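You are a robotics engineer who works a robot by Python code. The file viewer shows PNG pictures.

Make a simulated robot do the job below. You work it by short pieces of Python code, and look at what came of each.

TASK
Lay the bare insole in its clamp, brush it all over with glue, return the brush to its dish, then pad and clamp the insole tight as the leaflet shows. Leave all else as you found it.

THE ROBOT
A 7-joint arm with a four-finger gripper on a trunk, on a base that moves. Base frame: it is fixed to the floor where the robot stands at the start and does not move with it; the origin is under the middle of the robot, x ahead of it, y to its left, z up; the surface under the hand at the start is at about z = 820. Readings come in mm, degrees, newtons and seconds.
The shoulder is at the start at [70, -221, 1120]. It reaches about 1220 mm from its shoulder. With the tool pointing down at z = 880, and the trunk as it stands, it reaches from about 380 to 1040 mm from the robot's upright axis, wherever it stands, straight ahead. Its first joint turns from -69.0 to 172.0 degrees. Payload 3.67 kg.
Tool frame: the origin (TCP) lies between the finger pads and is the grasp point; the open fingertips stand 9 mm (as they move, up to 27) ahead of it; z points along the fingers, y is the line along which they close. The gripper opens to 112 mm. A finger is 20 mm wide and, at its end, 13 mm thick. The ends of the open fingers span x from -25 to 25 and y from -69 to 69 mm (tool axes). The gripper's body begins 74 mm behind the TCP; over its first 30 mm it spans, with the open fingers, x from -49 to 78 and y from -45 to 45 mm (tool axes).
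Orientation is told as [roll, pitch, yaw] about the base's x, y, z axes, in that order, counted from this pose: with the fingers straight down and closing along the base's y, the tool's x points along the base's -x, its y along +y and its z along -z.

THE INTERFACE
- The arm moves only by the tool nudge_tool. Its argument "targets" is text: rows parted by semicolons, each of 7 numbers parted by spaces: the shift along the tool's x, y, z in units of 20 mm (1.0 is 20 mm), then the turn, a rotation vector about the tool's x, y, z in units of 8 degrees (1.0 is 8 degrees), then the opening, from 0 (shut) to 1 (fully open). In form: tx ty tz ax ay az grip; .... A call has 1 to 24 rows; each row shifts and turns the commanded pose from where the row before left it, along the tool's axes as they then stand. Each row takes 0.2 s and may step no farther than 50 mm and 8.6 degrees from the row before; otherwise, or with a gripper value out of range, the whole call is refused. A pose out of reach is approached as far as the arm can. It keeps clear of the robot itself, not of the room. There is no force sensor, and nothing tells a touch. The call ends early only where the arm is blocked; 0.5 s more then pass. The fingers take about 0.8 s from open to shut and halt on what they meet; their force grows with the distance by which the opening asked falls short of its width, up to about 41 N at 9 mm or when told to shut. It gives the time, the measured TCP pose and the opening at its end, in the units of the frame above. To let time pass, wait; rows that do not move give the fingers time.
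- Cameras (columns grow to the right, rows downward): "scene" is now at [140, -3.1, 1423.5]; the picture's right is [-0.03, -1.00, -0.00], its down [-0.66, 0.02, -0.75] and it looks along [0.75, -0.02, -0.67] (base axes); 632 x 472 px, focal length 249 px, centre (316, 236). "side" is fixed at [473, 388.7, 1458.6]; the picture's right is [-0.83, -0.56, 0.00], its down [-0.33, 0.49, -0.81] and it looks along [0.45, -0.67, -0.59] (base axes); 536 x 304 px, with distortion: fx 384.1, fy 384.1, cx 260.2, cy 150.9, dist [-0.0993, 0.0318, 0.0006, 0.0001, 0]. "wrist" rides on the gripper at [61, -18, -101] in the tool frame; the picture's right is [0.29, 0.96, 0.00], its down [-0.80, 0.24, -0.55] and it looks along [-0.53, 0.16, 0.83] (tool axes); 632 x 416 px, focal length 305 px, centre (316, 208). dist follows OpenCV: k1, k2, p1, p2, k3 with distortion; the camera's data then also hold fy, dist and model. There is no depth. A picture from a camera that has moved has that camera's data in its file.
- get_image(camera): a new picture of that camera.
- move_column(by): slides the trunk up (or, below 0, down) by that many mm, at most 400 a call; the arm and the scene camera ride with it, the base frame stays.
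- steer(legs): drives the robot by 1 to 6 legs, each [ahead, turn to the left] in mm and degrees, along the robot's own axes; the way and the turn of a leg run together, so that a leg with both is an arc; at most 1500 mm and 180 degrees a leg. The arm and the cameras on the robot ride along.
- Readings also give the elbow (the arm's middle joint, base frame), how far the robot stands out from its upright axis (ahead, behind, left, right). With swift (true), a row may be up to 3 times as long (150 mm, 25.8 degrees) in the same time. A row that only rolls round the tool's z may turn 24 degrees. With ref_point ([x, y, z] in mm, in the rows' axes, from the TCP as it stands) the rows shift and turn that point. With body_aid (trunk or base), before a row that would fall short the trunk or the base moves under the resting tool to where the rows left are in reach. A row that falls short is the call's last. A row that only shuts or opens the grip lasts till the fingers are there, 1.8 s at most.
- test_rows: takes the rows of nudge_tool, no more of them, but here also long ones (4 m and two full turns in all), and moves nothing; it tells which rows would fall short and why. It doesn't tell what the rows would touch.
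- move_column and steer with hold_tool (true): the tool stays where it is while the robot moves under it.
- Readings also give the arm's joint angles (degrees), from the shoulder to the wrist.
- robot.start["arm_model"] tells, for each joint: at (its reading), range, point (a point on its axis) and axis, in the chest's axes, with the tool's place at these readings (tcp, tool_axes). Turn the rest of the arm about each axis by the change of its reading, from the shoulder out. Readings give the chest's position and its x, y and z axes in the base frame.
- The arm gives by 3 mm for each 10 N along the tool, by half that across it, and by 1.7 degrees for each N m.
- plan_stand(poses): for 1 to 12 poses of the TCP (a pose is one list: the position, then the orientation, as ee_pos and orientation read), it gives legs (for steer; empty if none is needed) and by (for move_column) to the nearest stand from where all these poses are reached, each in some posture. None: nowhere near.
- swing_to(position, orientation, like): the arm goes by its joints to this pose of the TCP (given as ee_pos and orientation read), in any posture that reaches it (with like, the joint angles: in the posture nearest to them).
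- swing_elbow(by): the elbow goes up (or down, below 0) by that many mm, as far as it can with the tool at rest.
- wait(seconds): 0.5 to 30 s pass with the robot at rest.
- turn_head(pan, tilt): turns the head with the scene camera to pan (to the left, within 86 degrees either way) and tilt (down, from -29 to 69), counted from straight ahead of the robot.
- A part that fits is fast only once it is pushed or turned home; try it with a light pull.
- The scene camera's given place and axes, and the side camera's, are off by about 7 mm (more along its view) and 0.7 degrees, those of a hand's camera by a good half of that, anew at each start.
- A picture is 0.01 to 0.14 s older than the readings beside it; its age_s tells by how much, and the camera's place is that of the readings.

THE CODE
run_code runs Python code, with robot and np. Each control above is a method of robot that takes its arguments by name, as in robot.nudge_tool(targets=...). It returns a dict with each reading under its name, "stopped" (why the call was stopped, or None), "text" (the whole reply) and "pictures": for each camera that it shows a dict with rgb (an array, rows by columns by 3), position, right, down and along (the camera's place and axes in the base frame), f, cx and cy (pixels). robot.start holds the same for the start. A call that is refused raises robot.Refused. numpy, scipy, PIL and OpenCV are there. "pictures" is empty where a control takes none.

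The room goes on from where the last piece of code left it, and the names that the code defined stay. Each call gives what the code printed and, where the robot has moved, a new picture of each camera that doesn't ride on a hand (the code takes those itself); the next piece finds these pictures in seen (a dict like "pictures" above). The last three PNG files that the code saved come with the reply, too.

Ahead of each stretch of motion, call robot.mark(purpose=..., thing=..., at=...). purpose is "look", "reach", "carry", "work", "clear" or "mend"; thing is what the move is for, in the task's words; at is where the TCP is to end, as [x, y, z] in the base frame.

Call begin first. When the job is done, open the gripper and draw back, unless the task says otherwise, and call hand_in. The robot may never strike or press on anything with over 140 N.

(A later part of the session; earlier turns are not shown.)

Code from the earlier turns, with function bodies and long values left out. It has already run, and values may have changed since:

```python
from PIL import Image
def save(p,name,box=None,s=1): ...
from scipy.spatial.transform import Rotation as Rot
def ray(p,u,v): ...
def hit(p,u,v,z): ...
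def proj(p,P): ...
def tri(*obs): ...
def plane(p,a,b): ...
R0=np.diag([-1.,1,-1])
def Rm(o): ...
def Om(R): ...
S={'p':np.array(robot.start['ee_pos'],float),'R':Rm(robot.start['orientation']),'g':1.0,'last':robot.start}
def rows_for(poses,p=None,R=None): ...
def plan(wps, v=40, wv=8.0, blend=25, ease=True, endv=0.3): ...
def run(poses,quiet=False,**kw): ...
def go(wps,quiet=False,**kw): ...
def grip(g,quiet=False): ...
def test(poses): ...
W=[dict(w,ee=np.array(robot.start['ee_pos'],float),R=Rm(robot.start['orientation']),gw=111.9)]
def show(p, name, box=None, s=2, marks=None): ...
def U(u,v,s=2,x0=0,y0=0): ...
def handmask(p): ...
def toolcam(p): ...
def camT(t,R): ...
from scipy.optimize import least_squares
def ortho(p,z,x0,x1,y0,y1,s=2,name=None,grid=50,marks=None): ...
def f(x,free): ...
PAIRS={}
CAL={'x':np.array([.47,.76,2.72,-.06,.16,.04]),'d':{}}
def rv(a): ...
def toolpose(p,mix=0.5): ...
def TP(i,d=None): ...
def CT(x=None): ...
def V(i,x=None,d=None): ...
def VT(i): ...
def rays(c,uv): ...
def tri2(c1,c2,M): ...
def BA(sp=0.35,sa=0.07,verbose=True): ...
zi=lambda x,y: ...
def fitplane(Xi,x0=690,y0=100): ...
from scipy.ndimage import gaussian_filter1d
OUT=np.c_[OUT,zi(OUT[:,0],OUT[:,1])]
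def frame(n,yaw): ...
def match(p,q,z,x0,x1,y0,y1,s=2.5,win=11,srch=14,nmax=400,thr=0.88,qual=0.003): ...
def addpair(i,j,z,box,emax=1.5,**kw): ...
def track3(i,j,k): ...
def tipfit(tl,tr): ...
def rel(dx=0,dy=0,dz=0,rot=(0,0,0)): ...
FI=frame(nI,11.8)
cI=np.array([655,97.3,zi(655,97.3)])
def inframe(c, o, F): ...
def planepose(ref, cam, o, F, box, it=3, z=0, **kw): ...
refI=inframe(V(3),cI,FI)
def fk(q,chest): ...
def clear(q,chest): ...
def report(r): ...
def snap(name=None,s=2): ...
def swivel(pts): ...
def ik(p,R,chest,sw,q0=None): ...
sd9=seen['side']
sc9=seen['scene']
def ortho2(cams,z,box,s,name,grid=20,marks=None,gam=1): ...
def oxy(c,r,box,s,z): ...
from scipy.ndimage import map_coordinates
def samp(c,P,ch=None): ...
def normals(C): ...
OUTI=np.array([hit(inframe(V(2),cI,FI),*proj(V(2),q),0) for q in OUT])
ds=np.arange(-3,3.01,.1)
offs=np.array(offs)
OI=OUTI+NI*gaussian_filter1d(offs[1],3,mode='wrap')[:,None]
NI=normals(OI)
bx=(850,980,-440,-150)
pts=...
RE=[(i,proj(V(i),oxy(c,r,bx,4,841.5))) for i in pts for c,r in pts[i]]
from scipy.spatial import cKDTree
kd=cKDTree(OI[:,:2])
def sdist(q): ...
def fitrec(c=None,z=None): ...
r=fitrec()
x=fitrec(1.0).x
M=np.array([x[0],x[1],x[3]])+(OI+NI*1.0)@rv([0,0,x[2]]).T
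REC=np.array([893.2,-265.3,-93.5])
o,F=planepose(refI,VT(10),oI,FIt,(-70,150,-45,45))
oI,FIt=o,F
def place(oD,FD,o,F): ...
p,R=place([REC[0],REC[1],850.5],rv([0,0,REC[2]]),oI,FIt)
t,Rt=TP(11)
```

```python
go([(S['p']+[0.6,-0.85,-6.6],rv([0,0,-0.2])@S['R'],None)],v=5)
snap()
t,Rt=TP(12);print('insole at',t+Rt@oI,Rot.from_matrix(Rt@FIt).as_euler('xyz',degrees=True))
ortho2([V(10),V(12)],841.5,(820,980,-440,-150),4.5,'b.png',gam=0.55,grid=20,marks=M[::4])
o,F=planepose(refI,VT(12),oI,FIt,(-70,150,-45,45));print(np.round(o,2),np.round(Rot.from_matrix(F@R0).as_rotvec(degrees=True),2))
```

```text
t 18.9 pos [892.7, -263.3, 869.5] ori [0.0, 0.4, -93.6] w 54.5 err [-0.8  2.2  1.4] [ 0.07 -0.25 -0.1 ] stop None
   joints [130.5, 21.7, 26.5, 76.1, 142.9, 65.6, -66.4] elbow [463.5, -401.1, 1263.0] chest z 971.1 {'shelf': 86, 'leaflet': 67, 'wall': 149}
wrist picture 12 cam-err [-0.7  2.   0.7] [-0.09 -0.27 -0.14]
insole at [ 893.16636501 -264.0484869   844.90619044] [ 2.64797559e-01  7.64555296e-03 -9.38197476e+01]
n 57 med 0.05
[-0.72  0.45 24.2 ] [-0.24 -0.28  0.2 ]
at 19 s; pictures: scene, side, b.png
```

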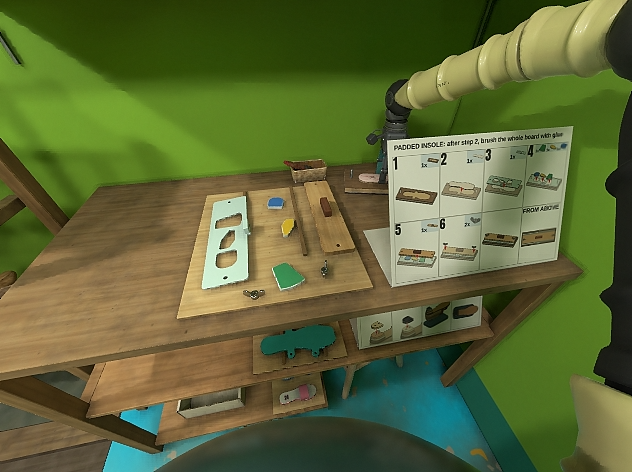

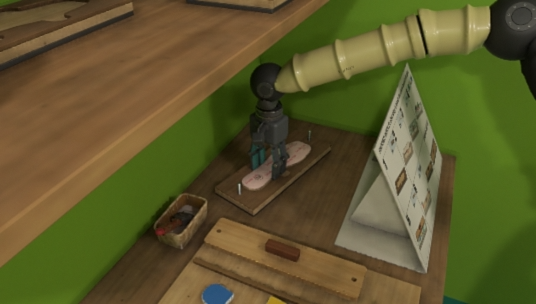

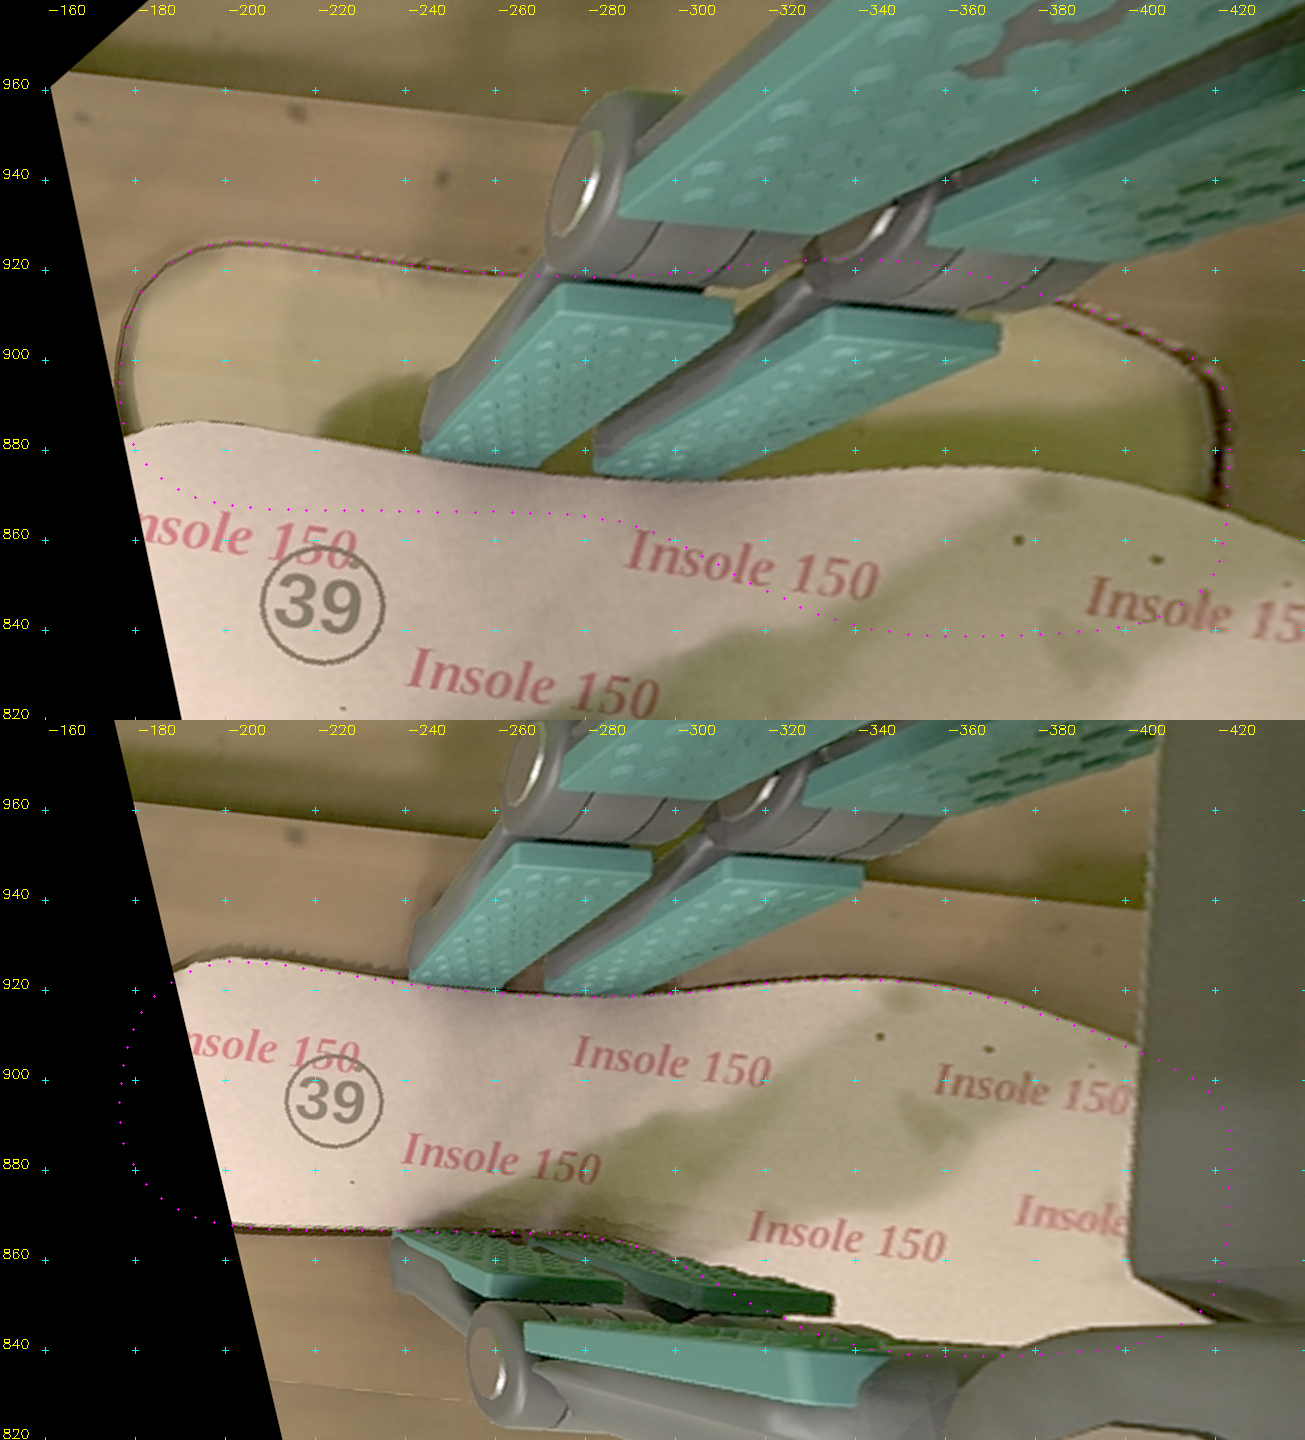

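```python
robot.mark(purpose='clear',thing='insole',at=[885,-200,930])
grip(64/112)
snap()
go([(S['p']+[0,0,22],None,0.66),([890,-215,930],[0,0,-94],0.95)],v=30)
snap('a.png')
ortho2([V(13),V(14)],841.5,(820,980,-460,-130),4,'b.png',gam=0.55,grid=20,marks=M[::4])
```

```text
t 19.5 pos [894.0, -262.4, 868.2] ori [-0.2, 0.4, -93.6] w 64.5 err [0.5 3.1 0.1] [ 0.09 -0.05 -0.1 ] stop None
   joints [130.3, 21.7, 26.6, 75.9, 142.9, 65.7, -66.5] elbow [463.8, -399.9, 1261.7] chest z 971.0 {'shelf': 86, 'leaflet': 66, 'wall': 148}
wrist picture 13 cam-err [-1.   1.2  0.2] [-0.09 -0.11 -0.2 ]
t 20.9 pos [890.3, -214.1, 928.2] ori [0.0, -0.3, -94.0] w 106.1 err [ 0.3  0.9 -1.8] [-0.3   0.02 -0.  ] stop None
   joints [132.3, 19.9, 31.4, 74.7, 141.8, 71.0, -61.9] elbow [455.9, -379.6, 1281.0] chest z 971.3 {'shelf': 51, 'leaflet': 103, 'wall': 167}
wrist picture 14 cam-err [-1.3 -0.5 -2.5] [-0.19 -0.02 -0.16]
at 21 s; pictures: scene, side, a.png, b.png
```

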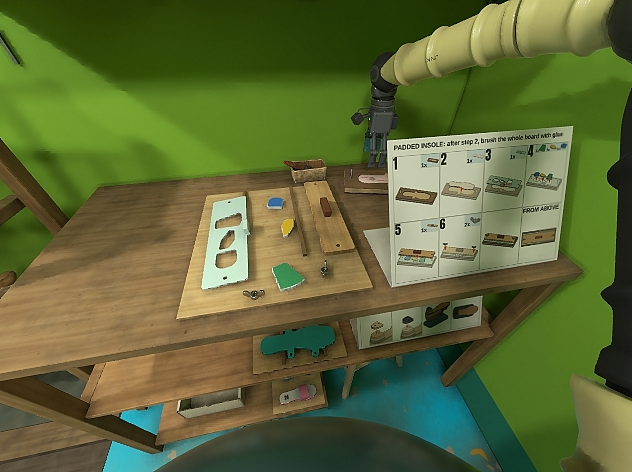

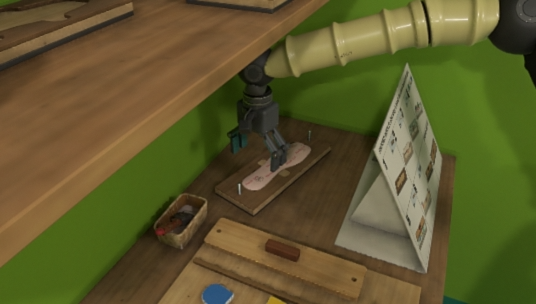

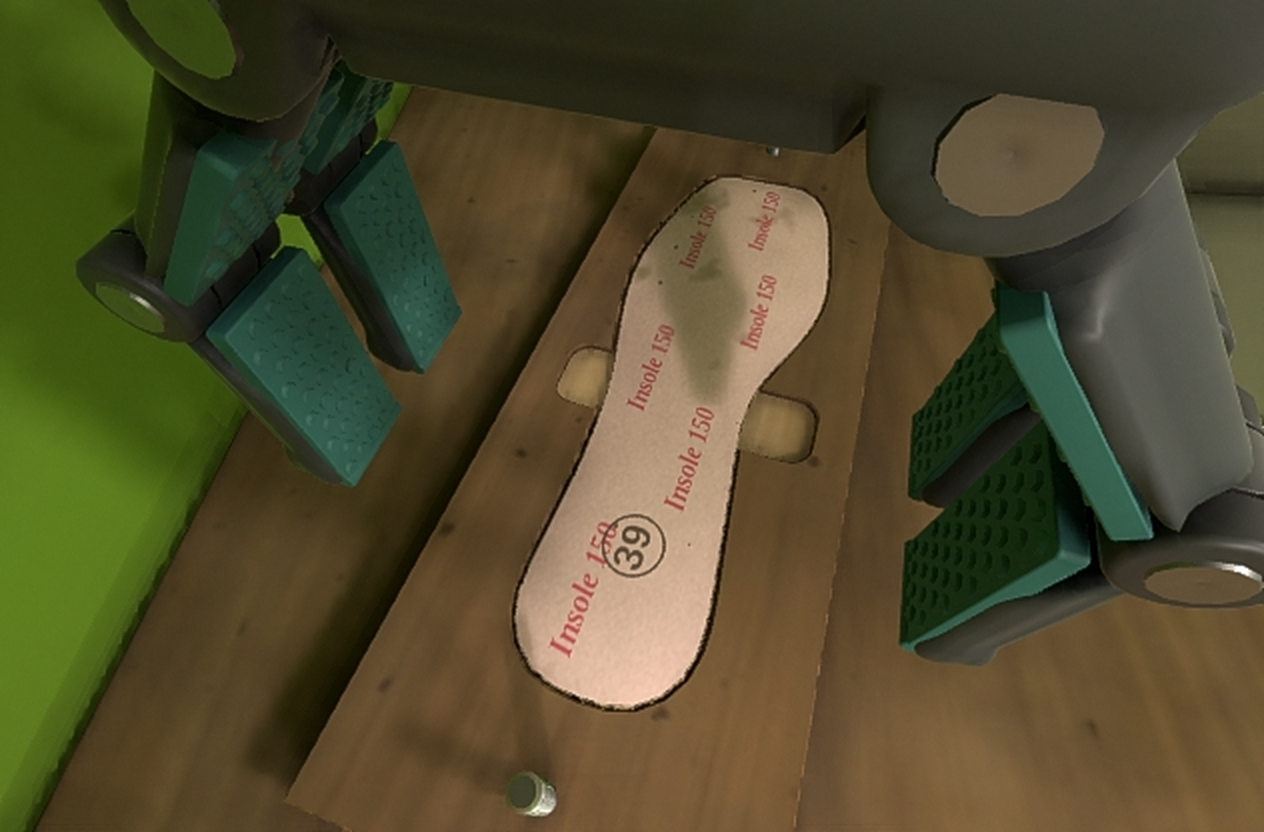

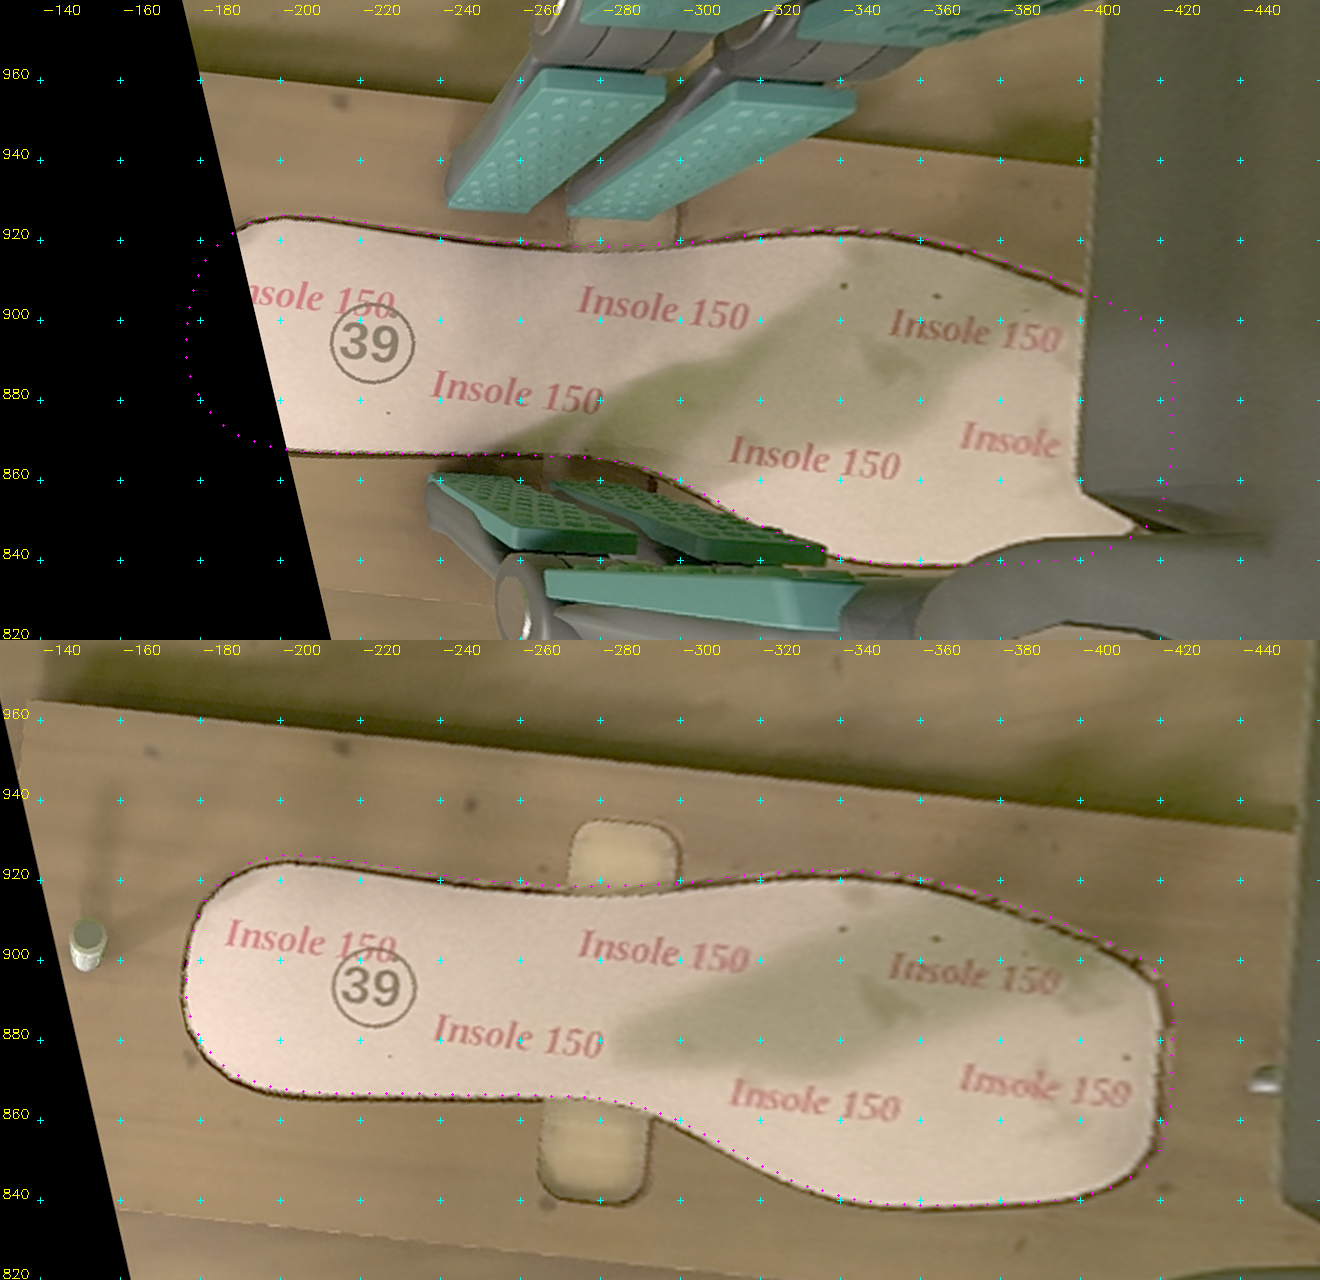

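```python
CAL['keep']=None
addpair(13,14,841.5,(830,970,-410,-170),qual=0.002)
addpair(10,14,841.5,(905,975,-280,-150),qual=0.002)
addpair(11,13,841.5,(927,975,-240,-180),qual=0.002,srch=8)
BA(verbose=True)
X,e=tri2(V(13),V(14),PAIRS[(13,14)]);k=(abs(e)<.5)&(X[:,0]<915)&(X[:,0]>850);print('insole plane',fitplane(X[k],890,-290))
print('wall',hit(V(14),*U(40,830),820),hit(V(14),*U(410,90),820),hit(V(9),*U(0,603),820))
show(W[8],'a.png',(0,80,180,290),6)
save(sd9,'b.png',(140,180,220,260),12)
save(sc9,'c.png',(270,145,340,195),14)
```

```text
(13, 14) 80
(10, 14) 7
(11, 13) 7
mount [ 0.53  0.89  2.51 -0.05  0.1   0.02] +- [0.47 0.33 0.86 0.12 0.11 0.06] tipdz -0.14 cost 38.2
1 [-0.02 -0.05 -0.14 -0.02  0.02  0.01]
2 [ 0.15 -0.15  0.13 -0.01 -0.03 -0.02]
3 [-0.24  0.21  0.01  0.01  0.01  0.02]
4 [ 0.1  -0.01  0.01  0.   -0.   -0.01]
10 [-0.2   0.37 -0.18  0.01  0.02  0.03]
11 [ 0.2   0.09  0.04  0.   -0.   -0.01]
13 [-0.42 -0.23  0.07 -0.01  0.01  0.05]
14 [ 0.42 -0.23  0.08 -0.   -0.03 -0.05]
(1, 2) 105 med px 0.06
(2, 3) 92 med px 0.09
(1, 3) 56 med px 0.08
(3, 4) 84 med px 0.04
(13, 14) 80 med px 0.05
(10, 14) 7 med px 0.19
(11, 13) 7 med px 0.15
insole plane [8.43354020e+02 1.67067581e-03 3.75172124e-03]
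wall [1038.84633085 -114.02986955  820.        ] [1099.61076566 -497.05314595  820.        ] [1038.09896186  -93.29175096  820.        ]
at 21 s; pictures: a.png, b.png, c.png
```

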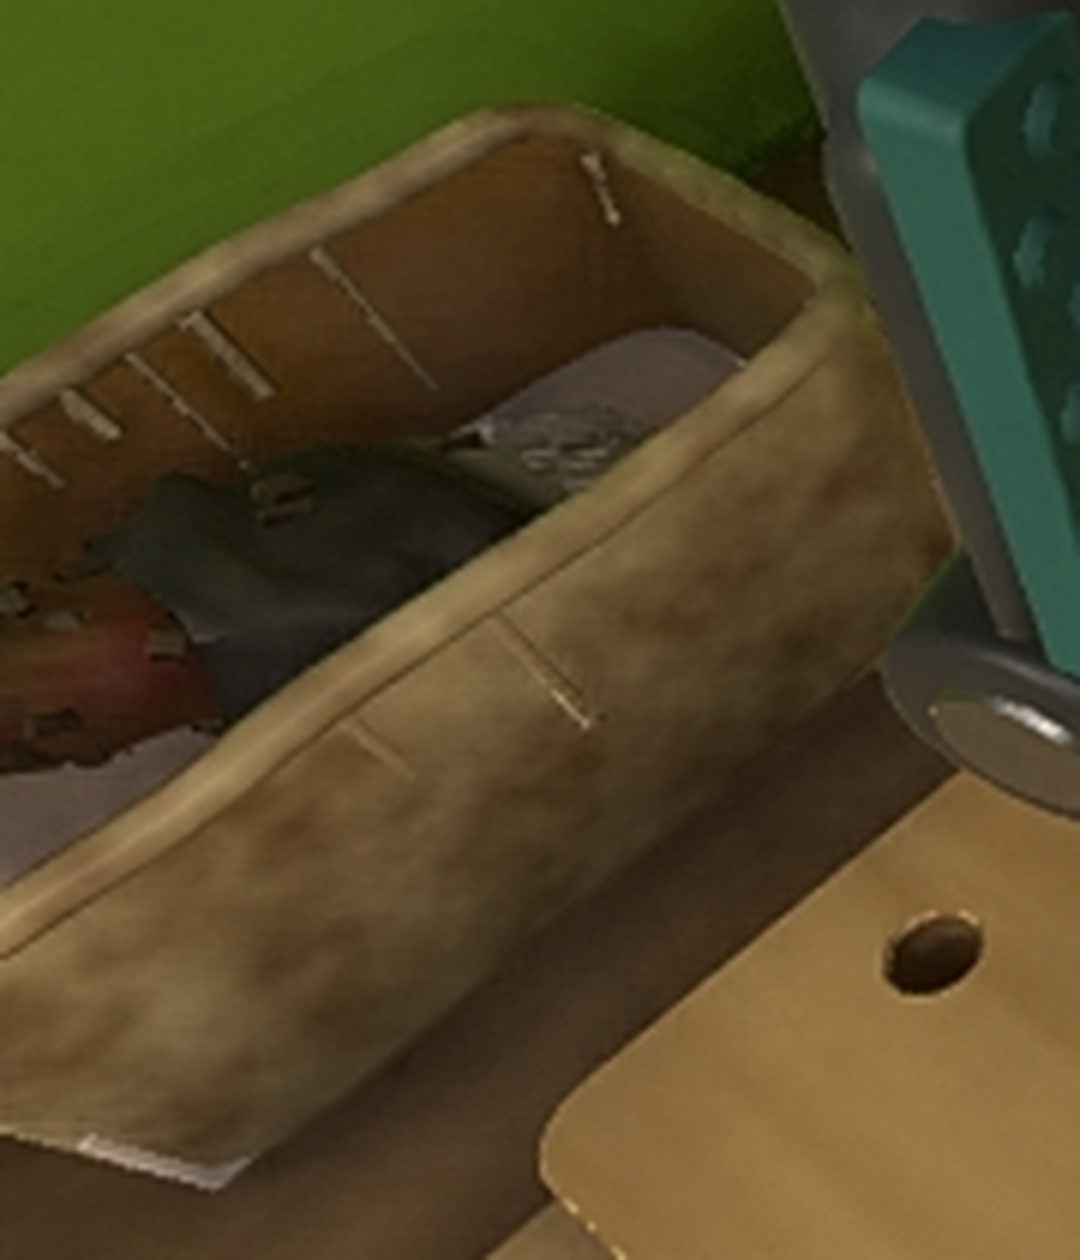

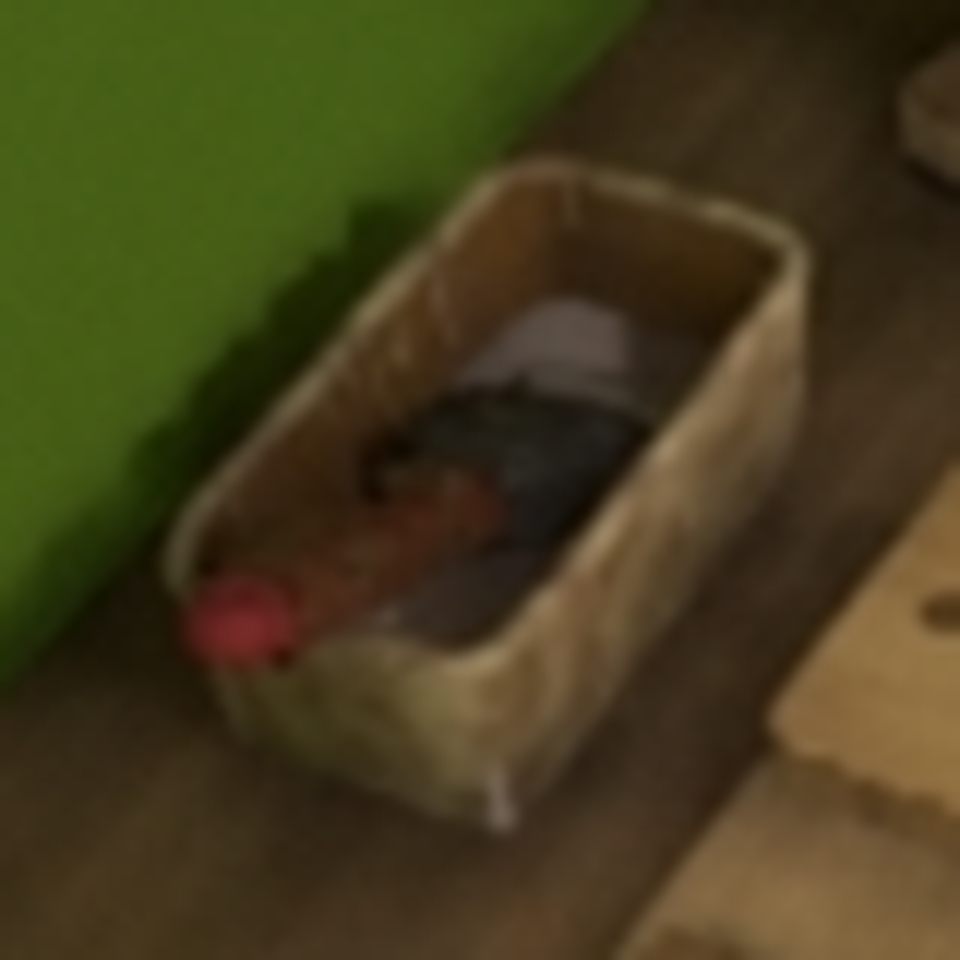

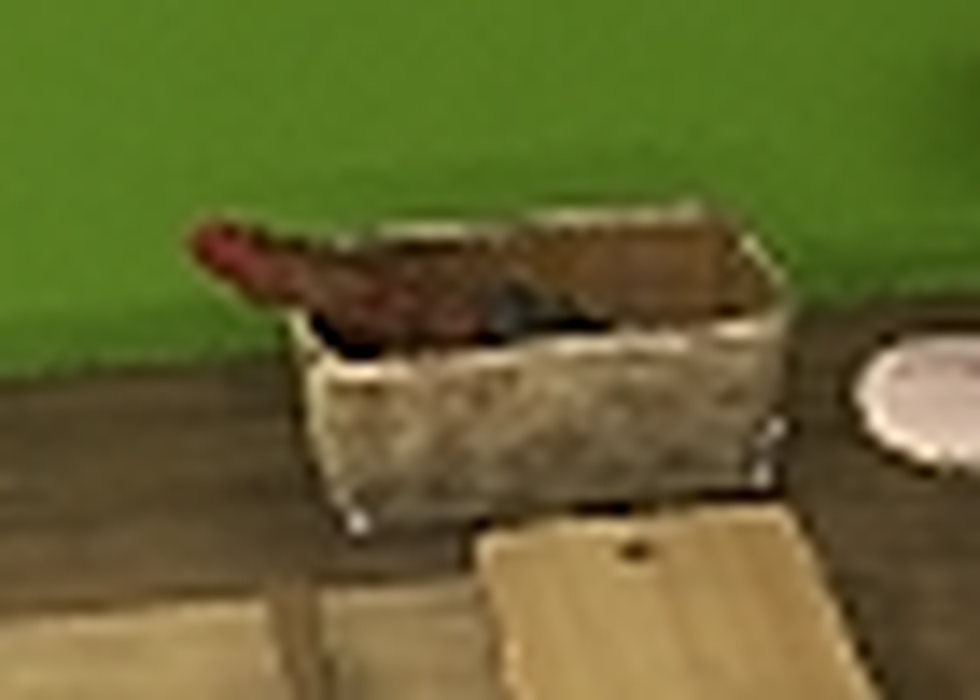

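```python
robot.mark(purpose='reach',thing='brush',at=[935,55,900])
go([([905,-120,945],None,0.9),([925,0,950],[0,0,-88],0.8)],v=40)
snap('a.png')
go([([930,85,950],[0,0,-85],0.7)],v=35)
snap('b.png')
```

```text
t 23.2 pos [923.5, 1.3, 948.6] ori [-0.1, 0.4, -88.2] w 89.0 err [-1.5  1.3 -1.4] [ 0.4   0.11 -0.2 ] stop None
   joints [124.5, 5.0, 42.5, 59.6, 142.9, 77.9, -58.9] elbow [512.4, -243.3, 1242.4] chest z 971.5 {'shelf': 39, 'leaflet': 103, 'wall': 298}
wrist picture 15 cam-err [-2.4  0.5 -1.9] [0.11 0.07 0.08]
t 24.5 pos [929.8, 86.7, 949.5] ori [-0.2, -0.1, -84.9] w 78.7 err [-0.2  1.7 -0.5] [-0.12  0.19  0.1 ] stop None
   joints [120.7, -2.5, 45.6, 50.2, 142.6, 81.8, -59.5] elbow [532.6, -171.4, 1210.8] chest z 971.5 {'shelf': 51, 'leaflet': 84, 'wall': 364}
wrist picture 16 cam-err [ 0.4  1.5 -0.8] [-0.36  0.07 -0.01]
at 24 s; pictures: scene, side, a.png, b.png
```

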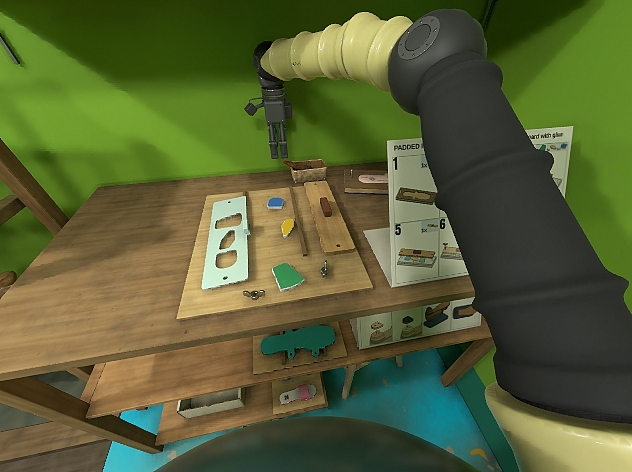

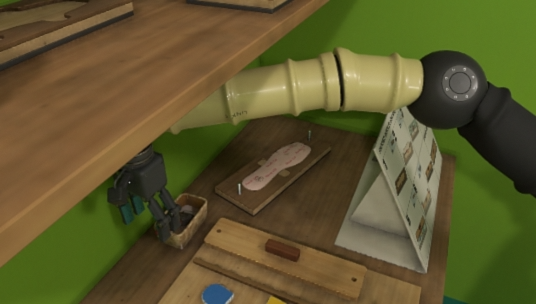

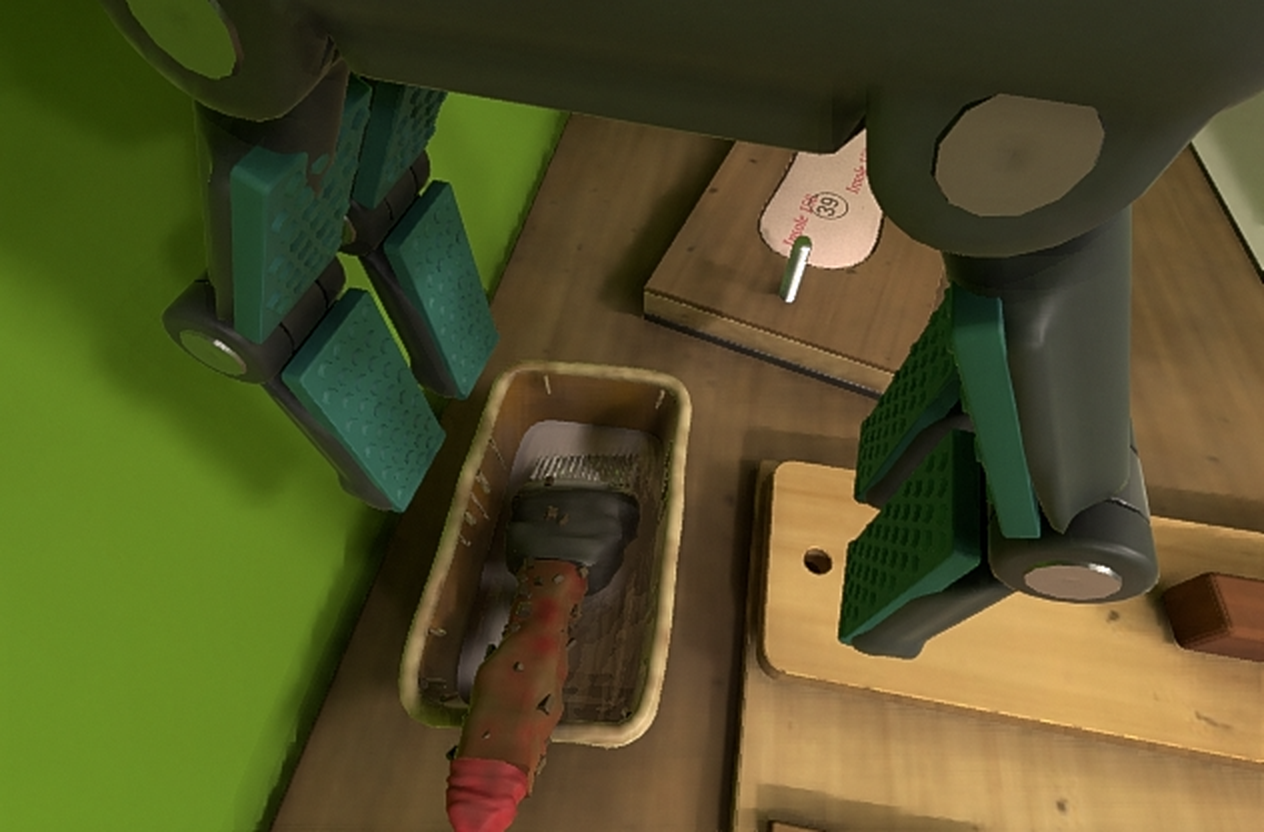

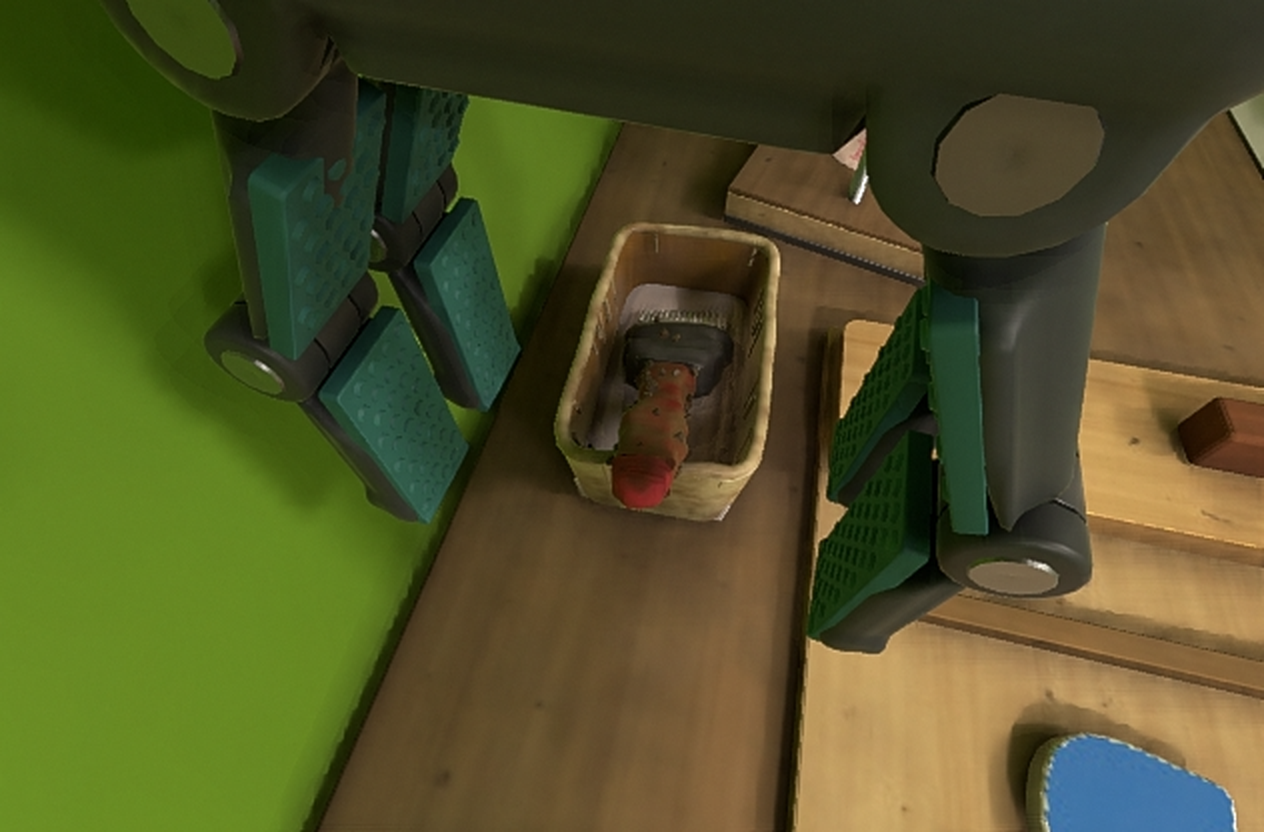

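```python
def showg(p,name,box,s,marks=None,gam=0.65):
    show(p,name,box,s,marks);im=np.array(Image.open(name));Image.fromarray((255*(im/255.)**gam).astype(np.uint8)).save(name)
showg(W[15],'a.png',(190,170,360,416),5.5)
showg(W[16],'b.png',(265,100,400,270),8)
```

```text
at 24 s; pictures: a.png, b.png
```

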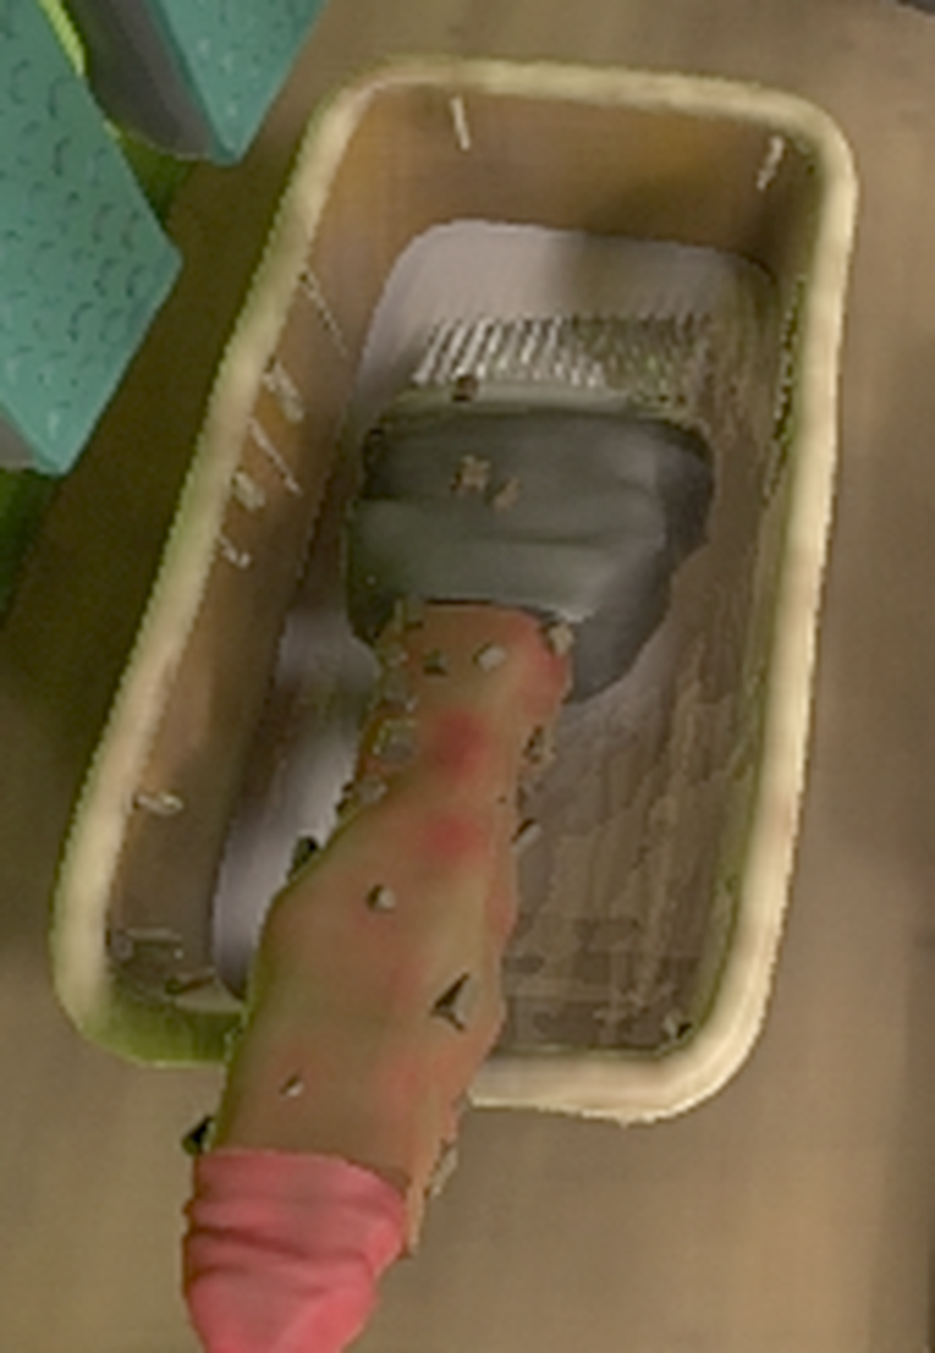

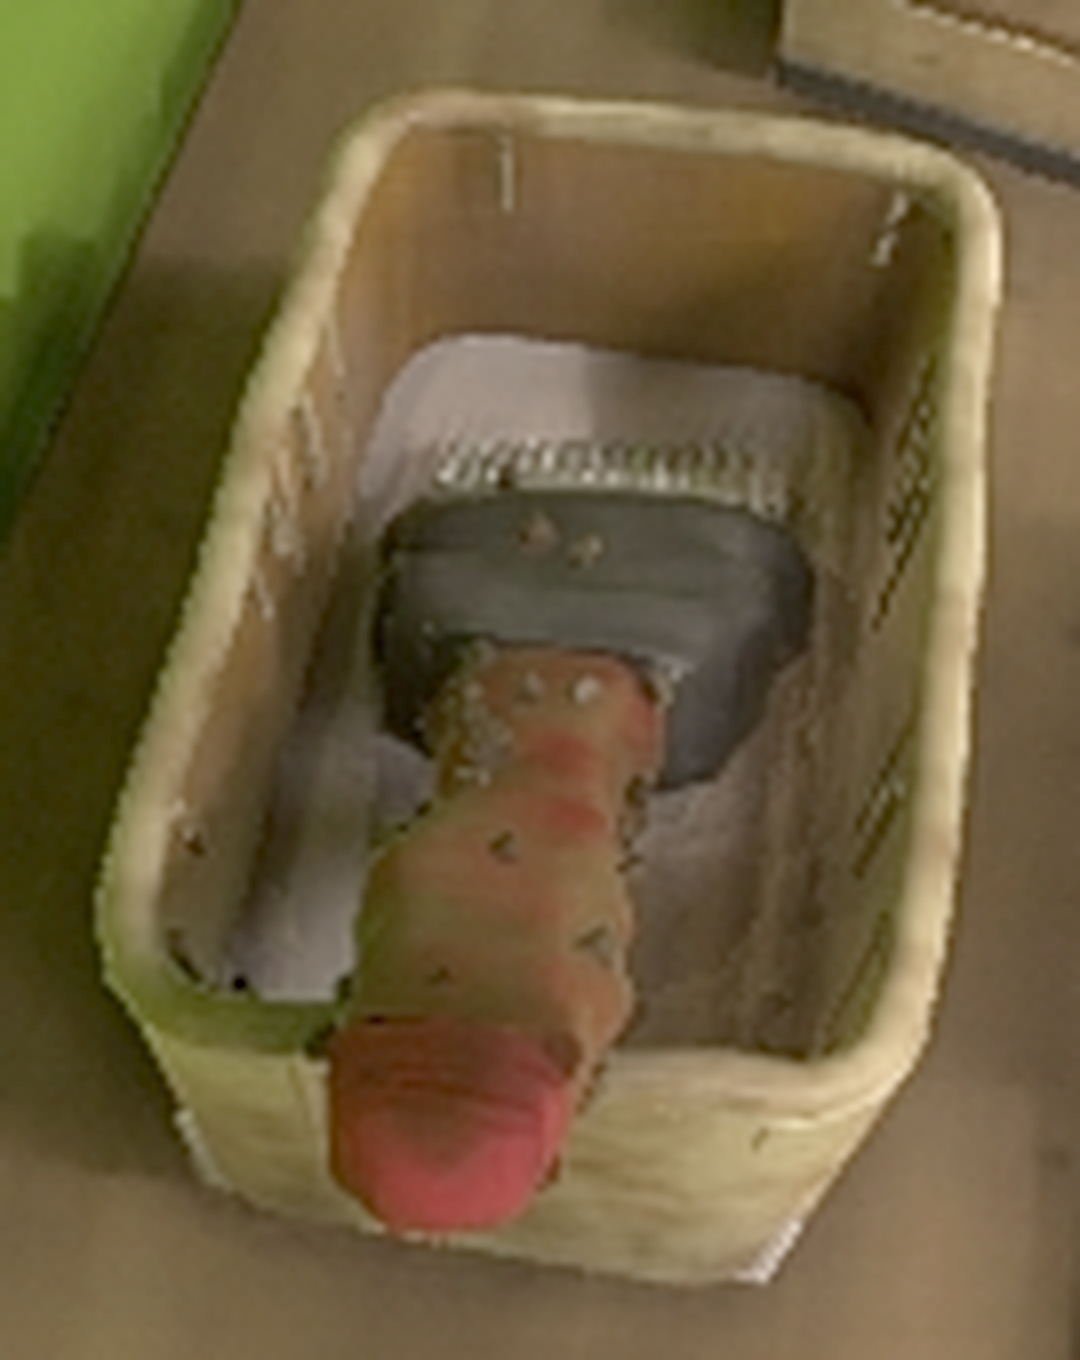

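```python
addpair(15,16,820,(880,1010,-120,110),qual=0.001)
addpair(14,15,843,(850,965,-260,-140),qual=0.002)
addpair(15,16,841,(700,880,-70,10),qual=0.002)
addpair(8,15,841,(780,880,-70,10),qual=0.002)
BA(verbose=True)
A=lambda u,v:(V(15),*U(u,v,5.5,190,170));B=lambda u,v:(V(16),*U(u,v,8,265,100));C8=lambda u,v:(V(8),*U(u,v,6,0,80))
BR={}
for nm,a,b in [('ferrule spot1',(473,473),(538,532)),('ferrule spot2',(507,493),(587,548)),('neck spot',(490,656),(585,688)),('neck spot2',(433,663),(530,686)),('handle spot',(380,897),(502,845)),('tri',(455,1000),(595,938)),('spot4',(292,1085),(440,973)),('red start',(300,1153),(450,1018)),
   ('drip far top',(457,100),(505,140)),('drip far bot',(465,148),(507,208)),('drip2 top',(778,140),(903,197)),('glue far',(480,221),(490,335)),('bristle L',(440,318),(445,442)),('bristle R',(708,315),(750,450)),('ferrule dark spot',(465,388),(508,478)),('left spot',(200,1135),(318,1045)),('rim far',(600,85),(660,122)),('rim near',(600,1085),(760,1075)),('drip left',(165,802),(185,825))]:
    X,e=tri(A(*a),B(*b));BR[nm]=X;print(nm,np.round(X,1),e)
print(tri(A(473,473),C8(285,487)),tri(A(507,493),C8(283,512)),tri(A(457,100),C8(592,157)))
print('table',np.round(tri2(V(15),V(16),PAIRS[(15,16)])[0],1))
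```

```text
(15, 16) 3
(14, 15) 48
(15, 16) 7
(8, 15) 6
mount [ 0.45  0.7   2.47 -0.04  0.18  0.  ] +- [0.45 0.28 0.85 0.1  0.1  0.06] tipdz -0.19 cost 53.4
1 [ 0.06 -0.15 -0.15 -0.04  0.02  0.  ]
2 [ 0.17 -0.19  0.13 -0.02 -0.03 -0.03]
3 [-0.29  0.28  0.03  0.01  0.01  0.01]
4 [ 0.05  0.07 -0.01  0.   -0.   -0.01]
8 [-0.19  0.38 -0.14  0.01  0.02  0.03]
10 [-0.19  0.36 -0.18  0.01  0.02  0.03]
11 [ 0.21  0.09  0.04  0.   -0.   -0.01]
13 [-0.39 -0.22  0.06 -0.01  0.01  0.05]
14 [ 0.35 -0.23  0.1  -0.   -0.03 -0.05]
15 [-0.02 -0.37  0.44 -0.03  0.04  0.02]
16 [ 0.24 -0.01 -0.32  0.02 -0.05  0.01]
(1, 2) 105 med px 0.06
(2, 3) 92 med px 0.09
(1, 3) 56 med px 0.08
(3, 4) 84 med px 0.04
(13, 14) 80 med px 0.05
(10, 14) 7 med px 0.18
(11, 13) 7 med px 0.15
(15, 16) 10 med px 0.17
(14, 15) 48 med px 0.06
(8, 15) 6 med px 0.23
ferrule spot1 [957.   -9.4 861.7] [0.3, 0.3]
ferrule spot2 [951.4  -7.4 863.9] [0.1, 0.1]
neck spot [944.8  12.5 868.4] [0.1, 0.1]
neck spot2 [949.4  15.8 870.7] [0.2, 0.2]
handle spot [942.7  40.6 881.9] [0.2, 0.2]
tri [932.6  46.4 882.3] [0.3, 0.3]
spot4 [941.8  57.4 888.4] [0.0, 0.0]
red start [939.   61.7 890. ] [0.4, 0.4]
drip far top [978.4 -56.2 867.9] [0.3, 0.3]
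drip far bot [977.  -53.6 860.9] [0.3, 0.3]
drip2 top [935.6 -63.4 868.1] [0.1, 0.1]
glue far [978.9 -56.  838.5] [0.7, 0.7]
bristle L [978.6 -40.2 835.9] [0.5, 0.5]
bristle R [943.9 -54.5 833.5] [2.0, 2.0]
ferrule dark spot [965.5 -24.  851.6] [0.2, 0.2]
left spot [949.4  63.3 881.8] [0.2, 0.2]
rim far [962.4 -64.8 868.1] [1.4, 1.4]
rim near [918.   47.9 872.9] [0.5, 0.5]
drip left [974.   36.6 862. ] [1.0, 1.0]
(array([956.84100772,  -9.49446349, 861.29828191]), [0.0, 0.0]) (array([951.79016885,  -8.12481788, 862.18043562]), [0.1, 0.1]) (array([978.77843446, -57.27239569, 866.62694247]), [0.3, 0.3])
table [[957.3 -60.6 814.3]
 [901.9 -88.8 822.4]
 [903.7 -85.1 822.4]
 [752.9 -39.  843.2]
 [773.5 -40.7 842.1]
 [749.9 -18.  842.1]
 [742.  -17.2 842.1]
 [785.3 -42.6 842.7]
 [739.9 -21.7 841.9]
 [752.6 -13.1 842.6]]
at 24 s; pictures: none, as the robot has not moved
```

```python
ortho2([V(15),V(16)],870,(890,1010,-90,100),5,'a.png',grid=10,gam=0.65)
hd=np.array([np.cos(np.radians(-76)),np.sin(np.radians(-76))])
zh=lambda x,y: 879-np.tan(np.radians(23))*((x-938)*hd[0]+(y-52)*hd[1])
ortho2([V(15),V(16),V(8)],zh,(900,1000,-80,100),5,'b.png',grid=10,gam=0.65)
```

```text
at 24 s; pictures: a.png, b.png
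```

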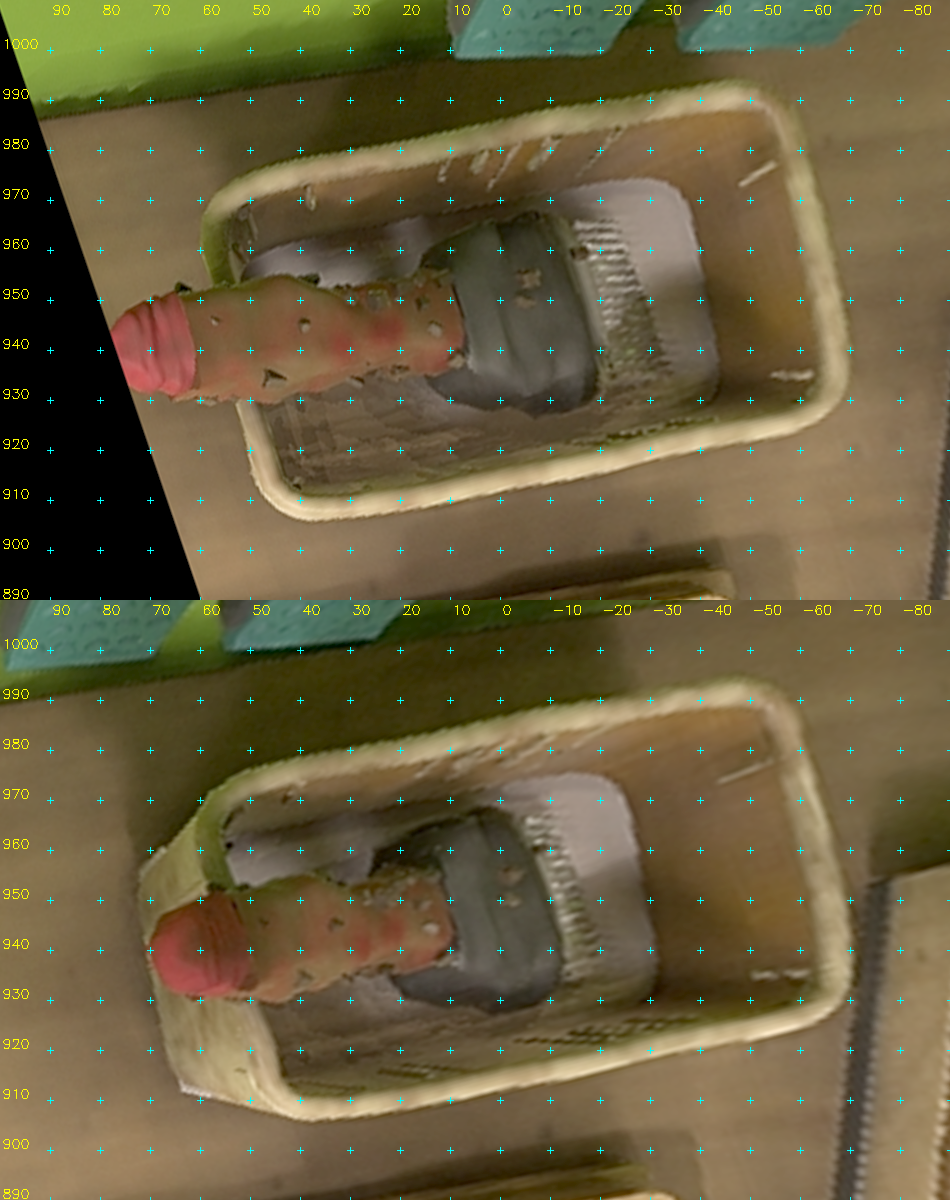

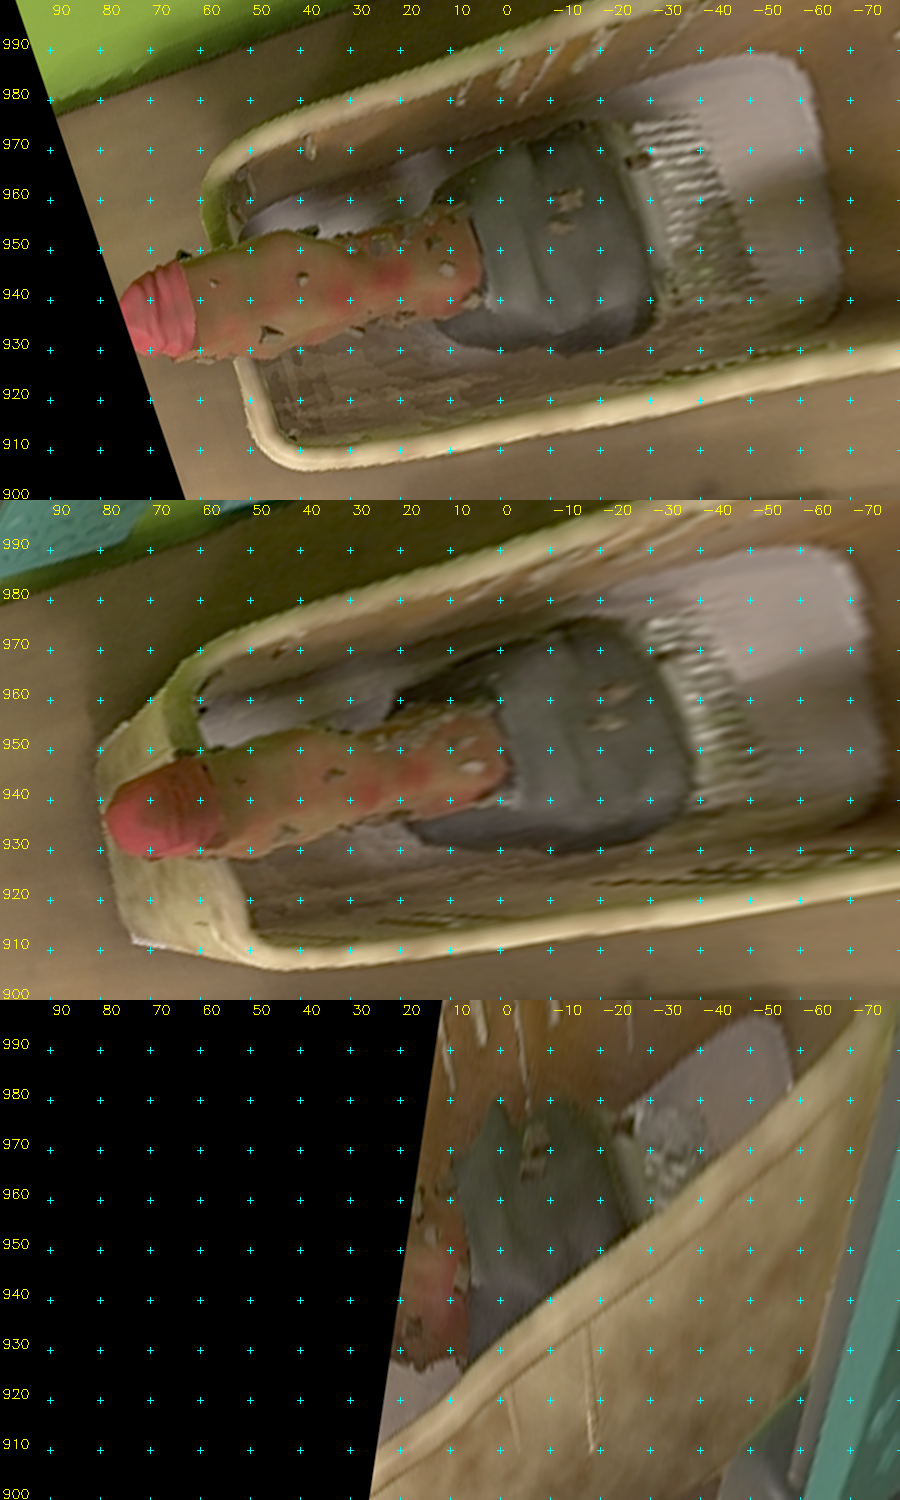

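```python
def Rt_(yaw,tilt): return Rm([0,0,yaw])@rv([0,tilt,0])
RB=Rt_(-80.5,15);tipc=np.array([940.8,49,870.6]);pB=tipc-RB[:,2]*26.6
print(pB,Om(RB))
q=ik(pB,RB,[0,0,971],28);print(np.round(q),clear(q,[0,0,971]))
robot.mark(purpose='reach',thing='brush',at=list(np.round(pB)))
go([(pB-RB[:,2]*26,RB,32/112)],v=18,wv=5)
snap('a.png')
def tovT(i,P):
    t,R=TP(i);return (np.array(P)-t)@R
print(tovT(17,tipc),tovT(17,[BR[k] for k in ('handle spot','spot4','neck spot')]))
ortho2([V(17)],zh,(900,1000,-80,100),6,'b.png',grid=10,gam=0.65)
```

```text
[941.93628454  42.20983136 896.29362698] [  0.   15.  -80.5]
[122.   1.  32.  56. 166.  69. -77.] {'shelf': 64, 'leaflet': 77, 'wall': 329}
t 26.0 pos [943.9, 35.5, 919.4] ori [0.0, 15.1, -80.6] w 32.1 err [ 0.9 -0.1 -2. ] [ 0.1   0.02 -0.1 ] stop None
   joints [115.9, 8.9, 54.5, 55.1, 142.9, 75.9, -67.0] elbow [547.4, -273.1, 1177.0] chest z 971.3 {'shelf': 89, 'leaflet': 44, 'wall': 257}
wrist picture 17 cam-err [ 0.8 -0.5 -1.7] [ 0.04 -0.02 -0.03]
[ 0.80452487 -0.80536788 50.91268805] [[ -4.59772988  -0.26742822  37.71007445]
 [ 13.28397675   1.570791    35.85097078]
 [-35.18227375  -2.83928843  43.52717138]]
at 26 s; pictures: scene, side, a.png, b.png
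```

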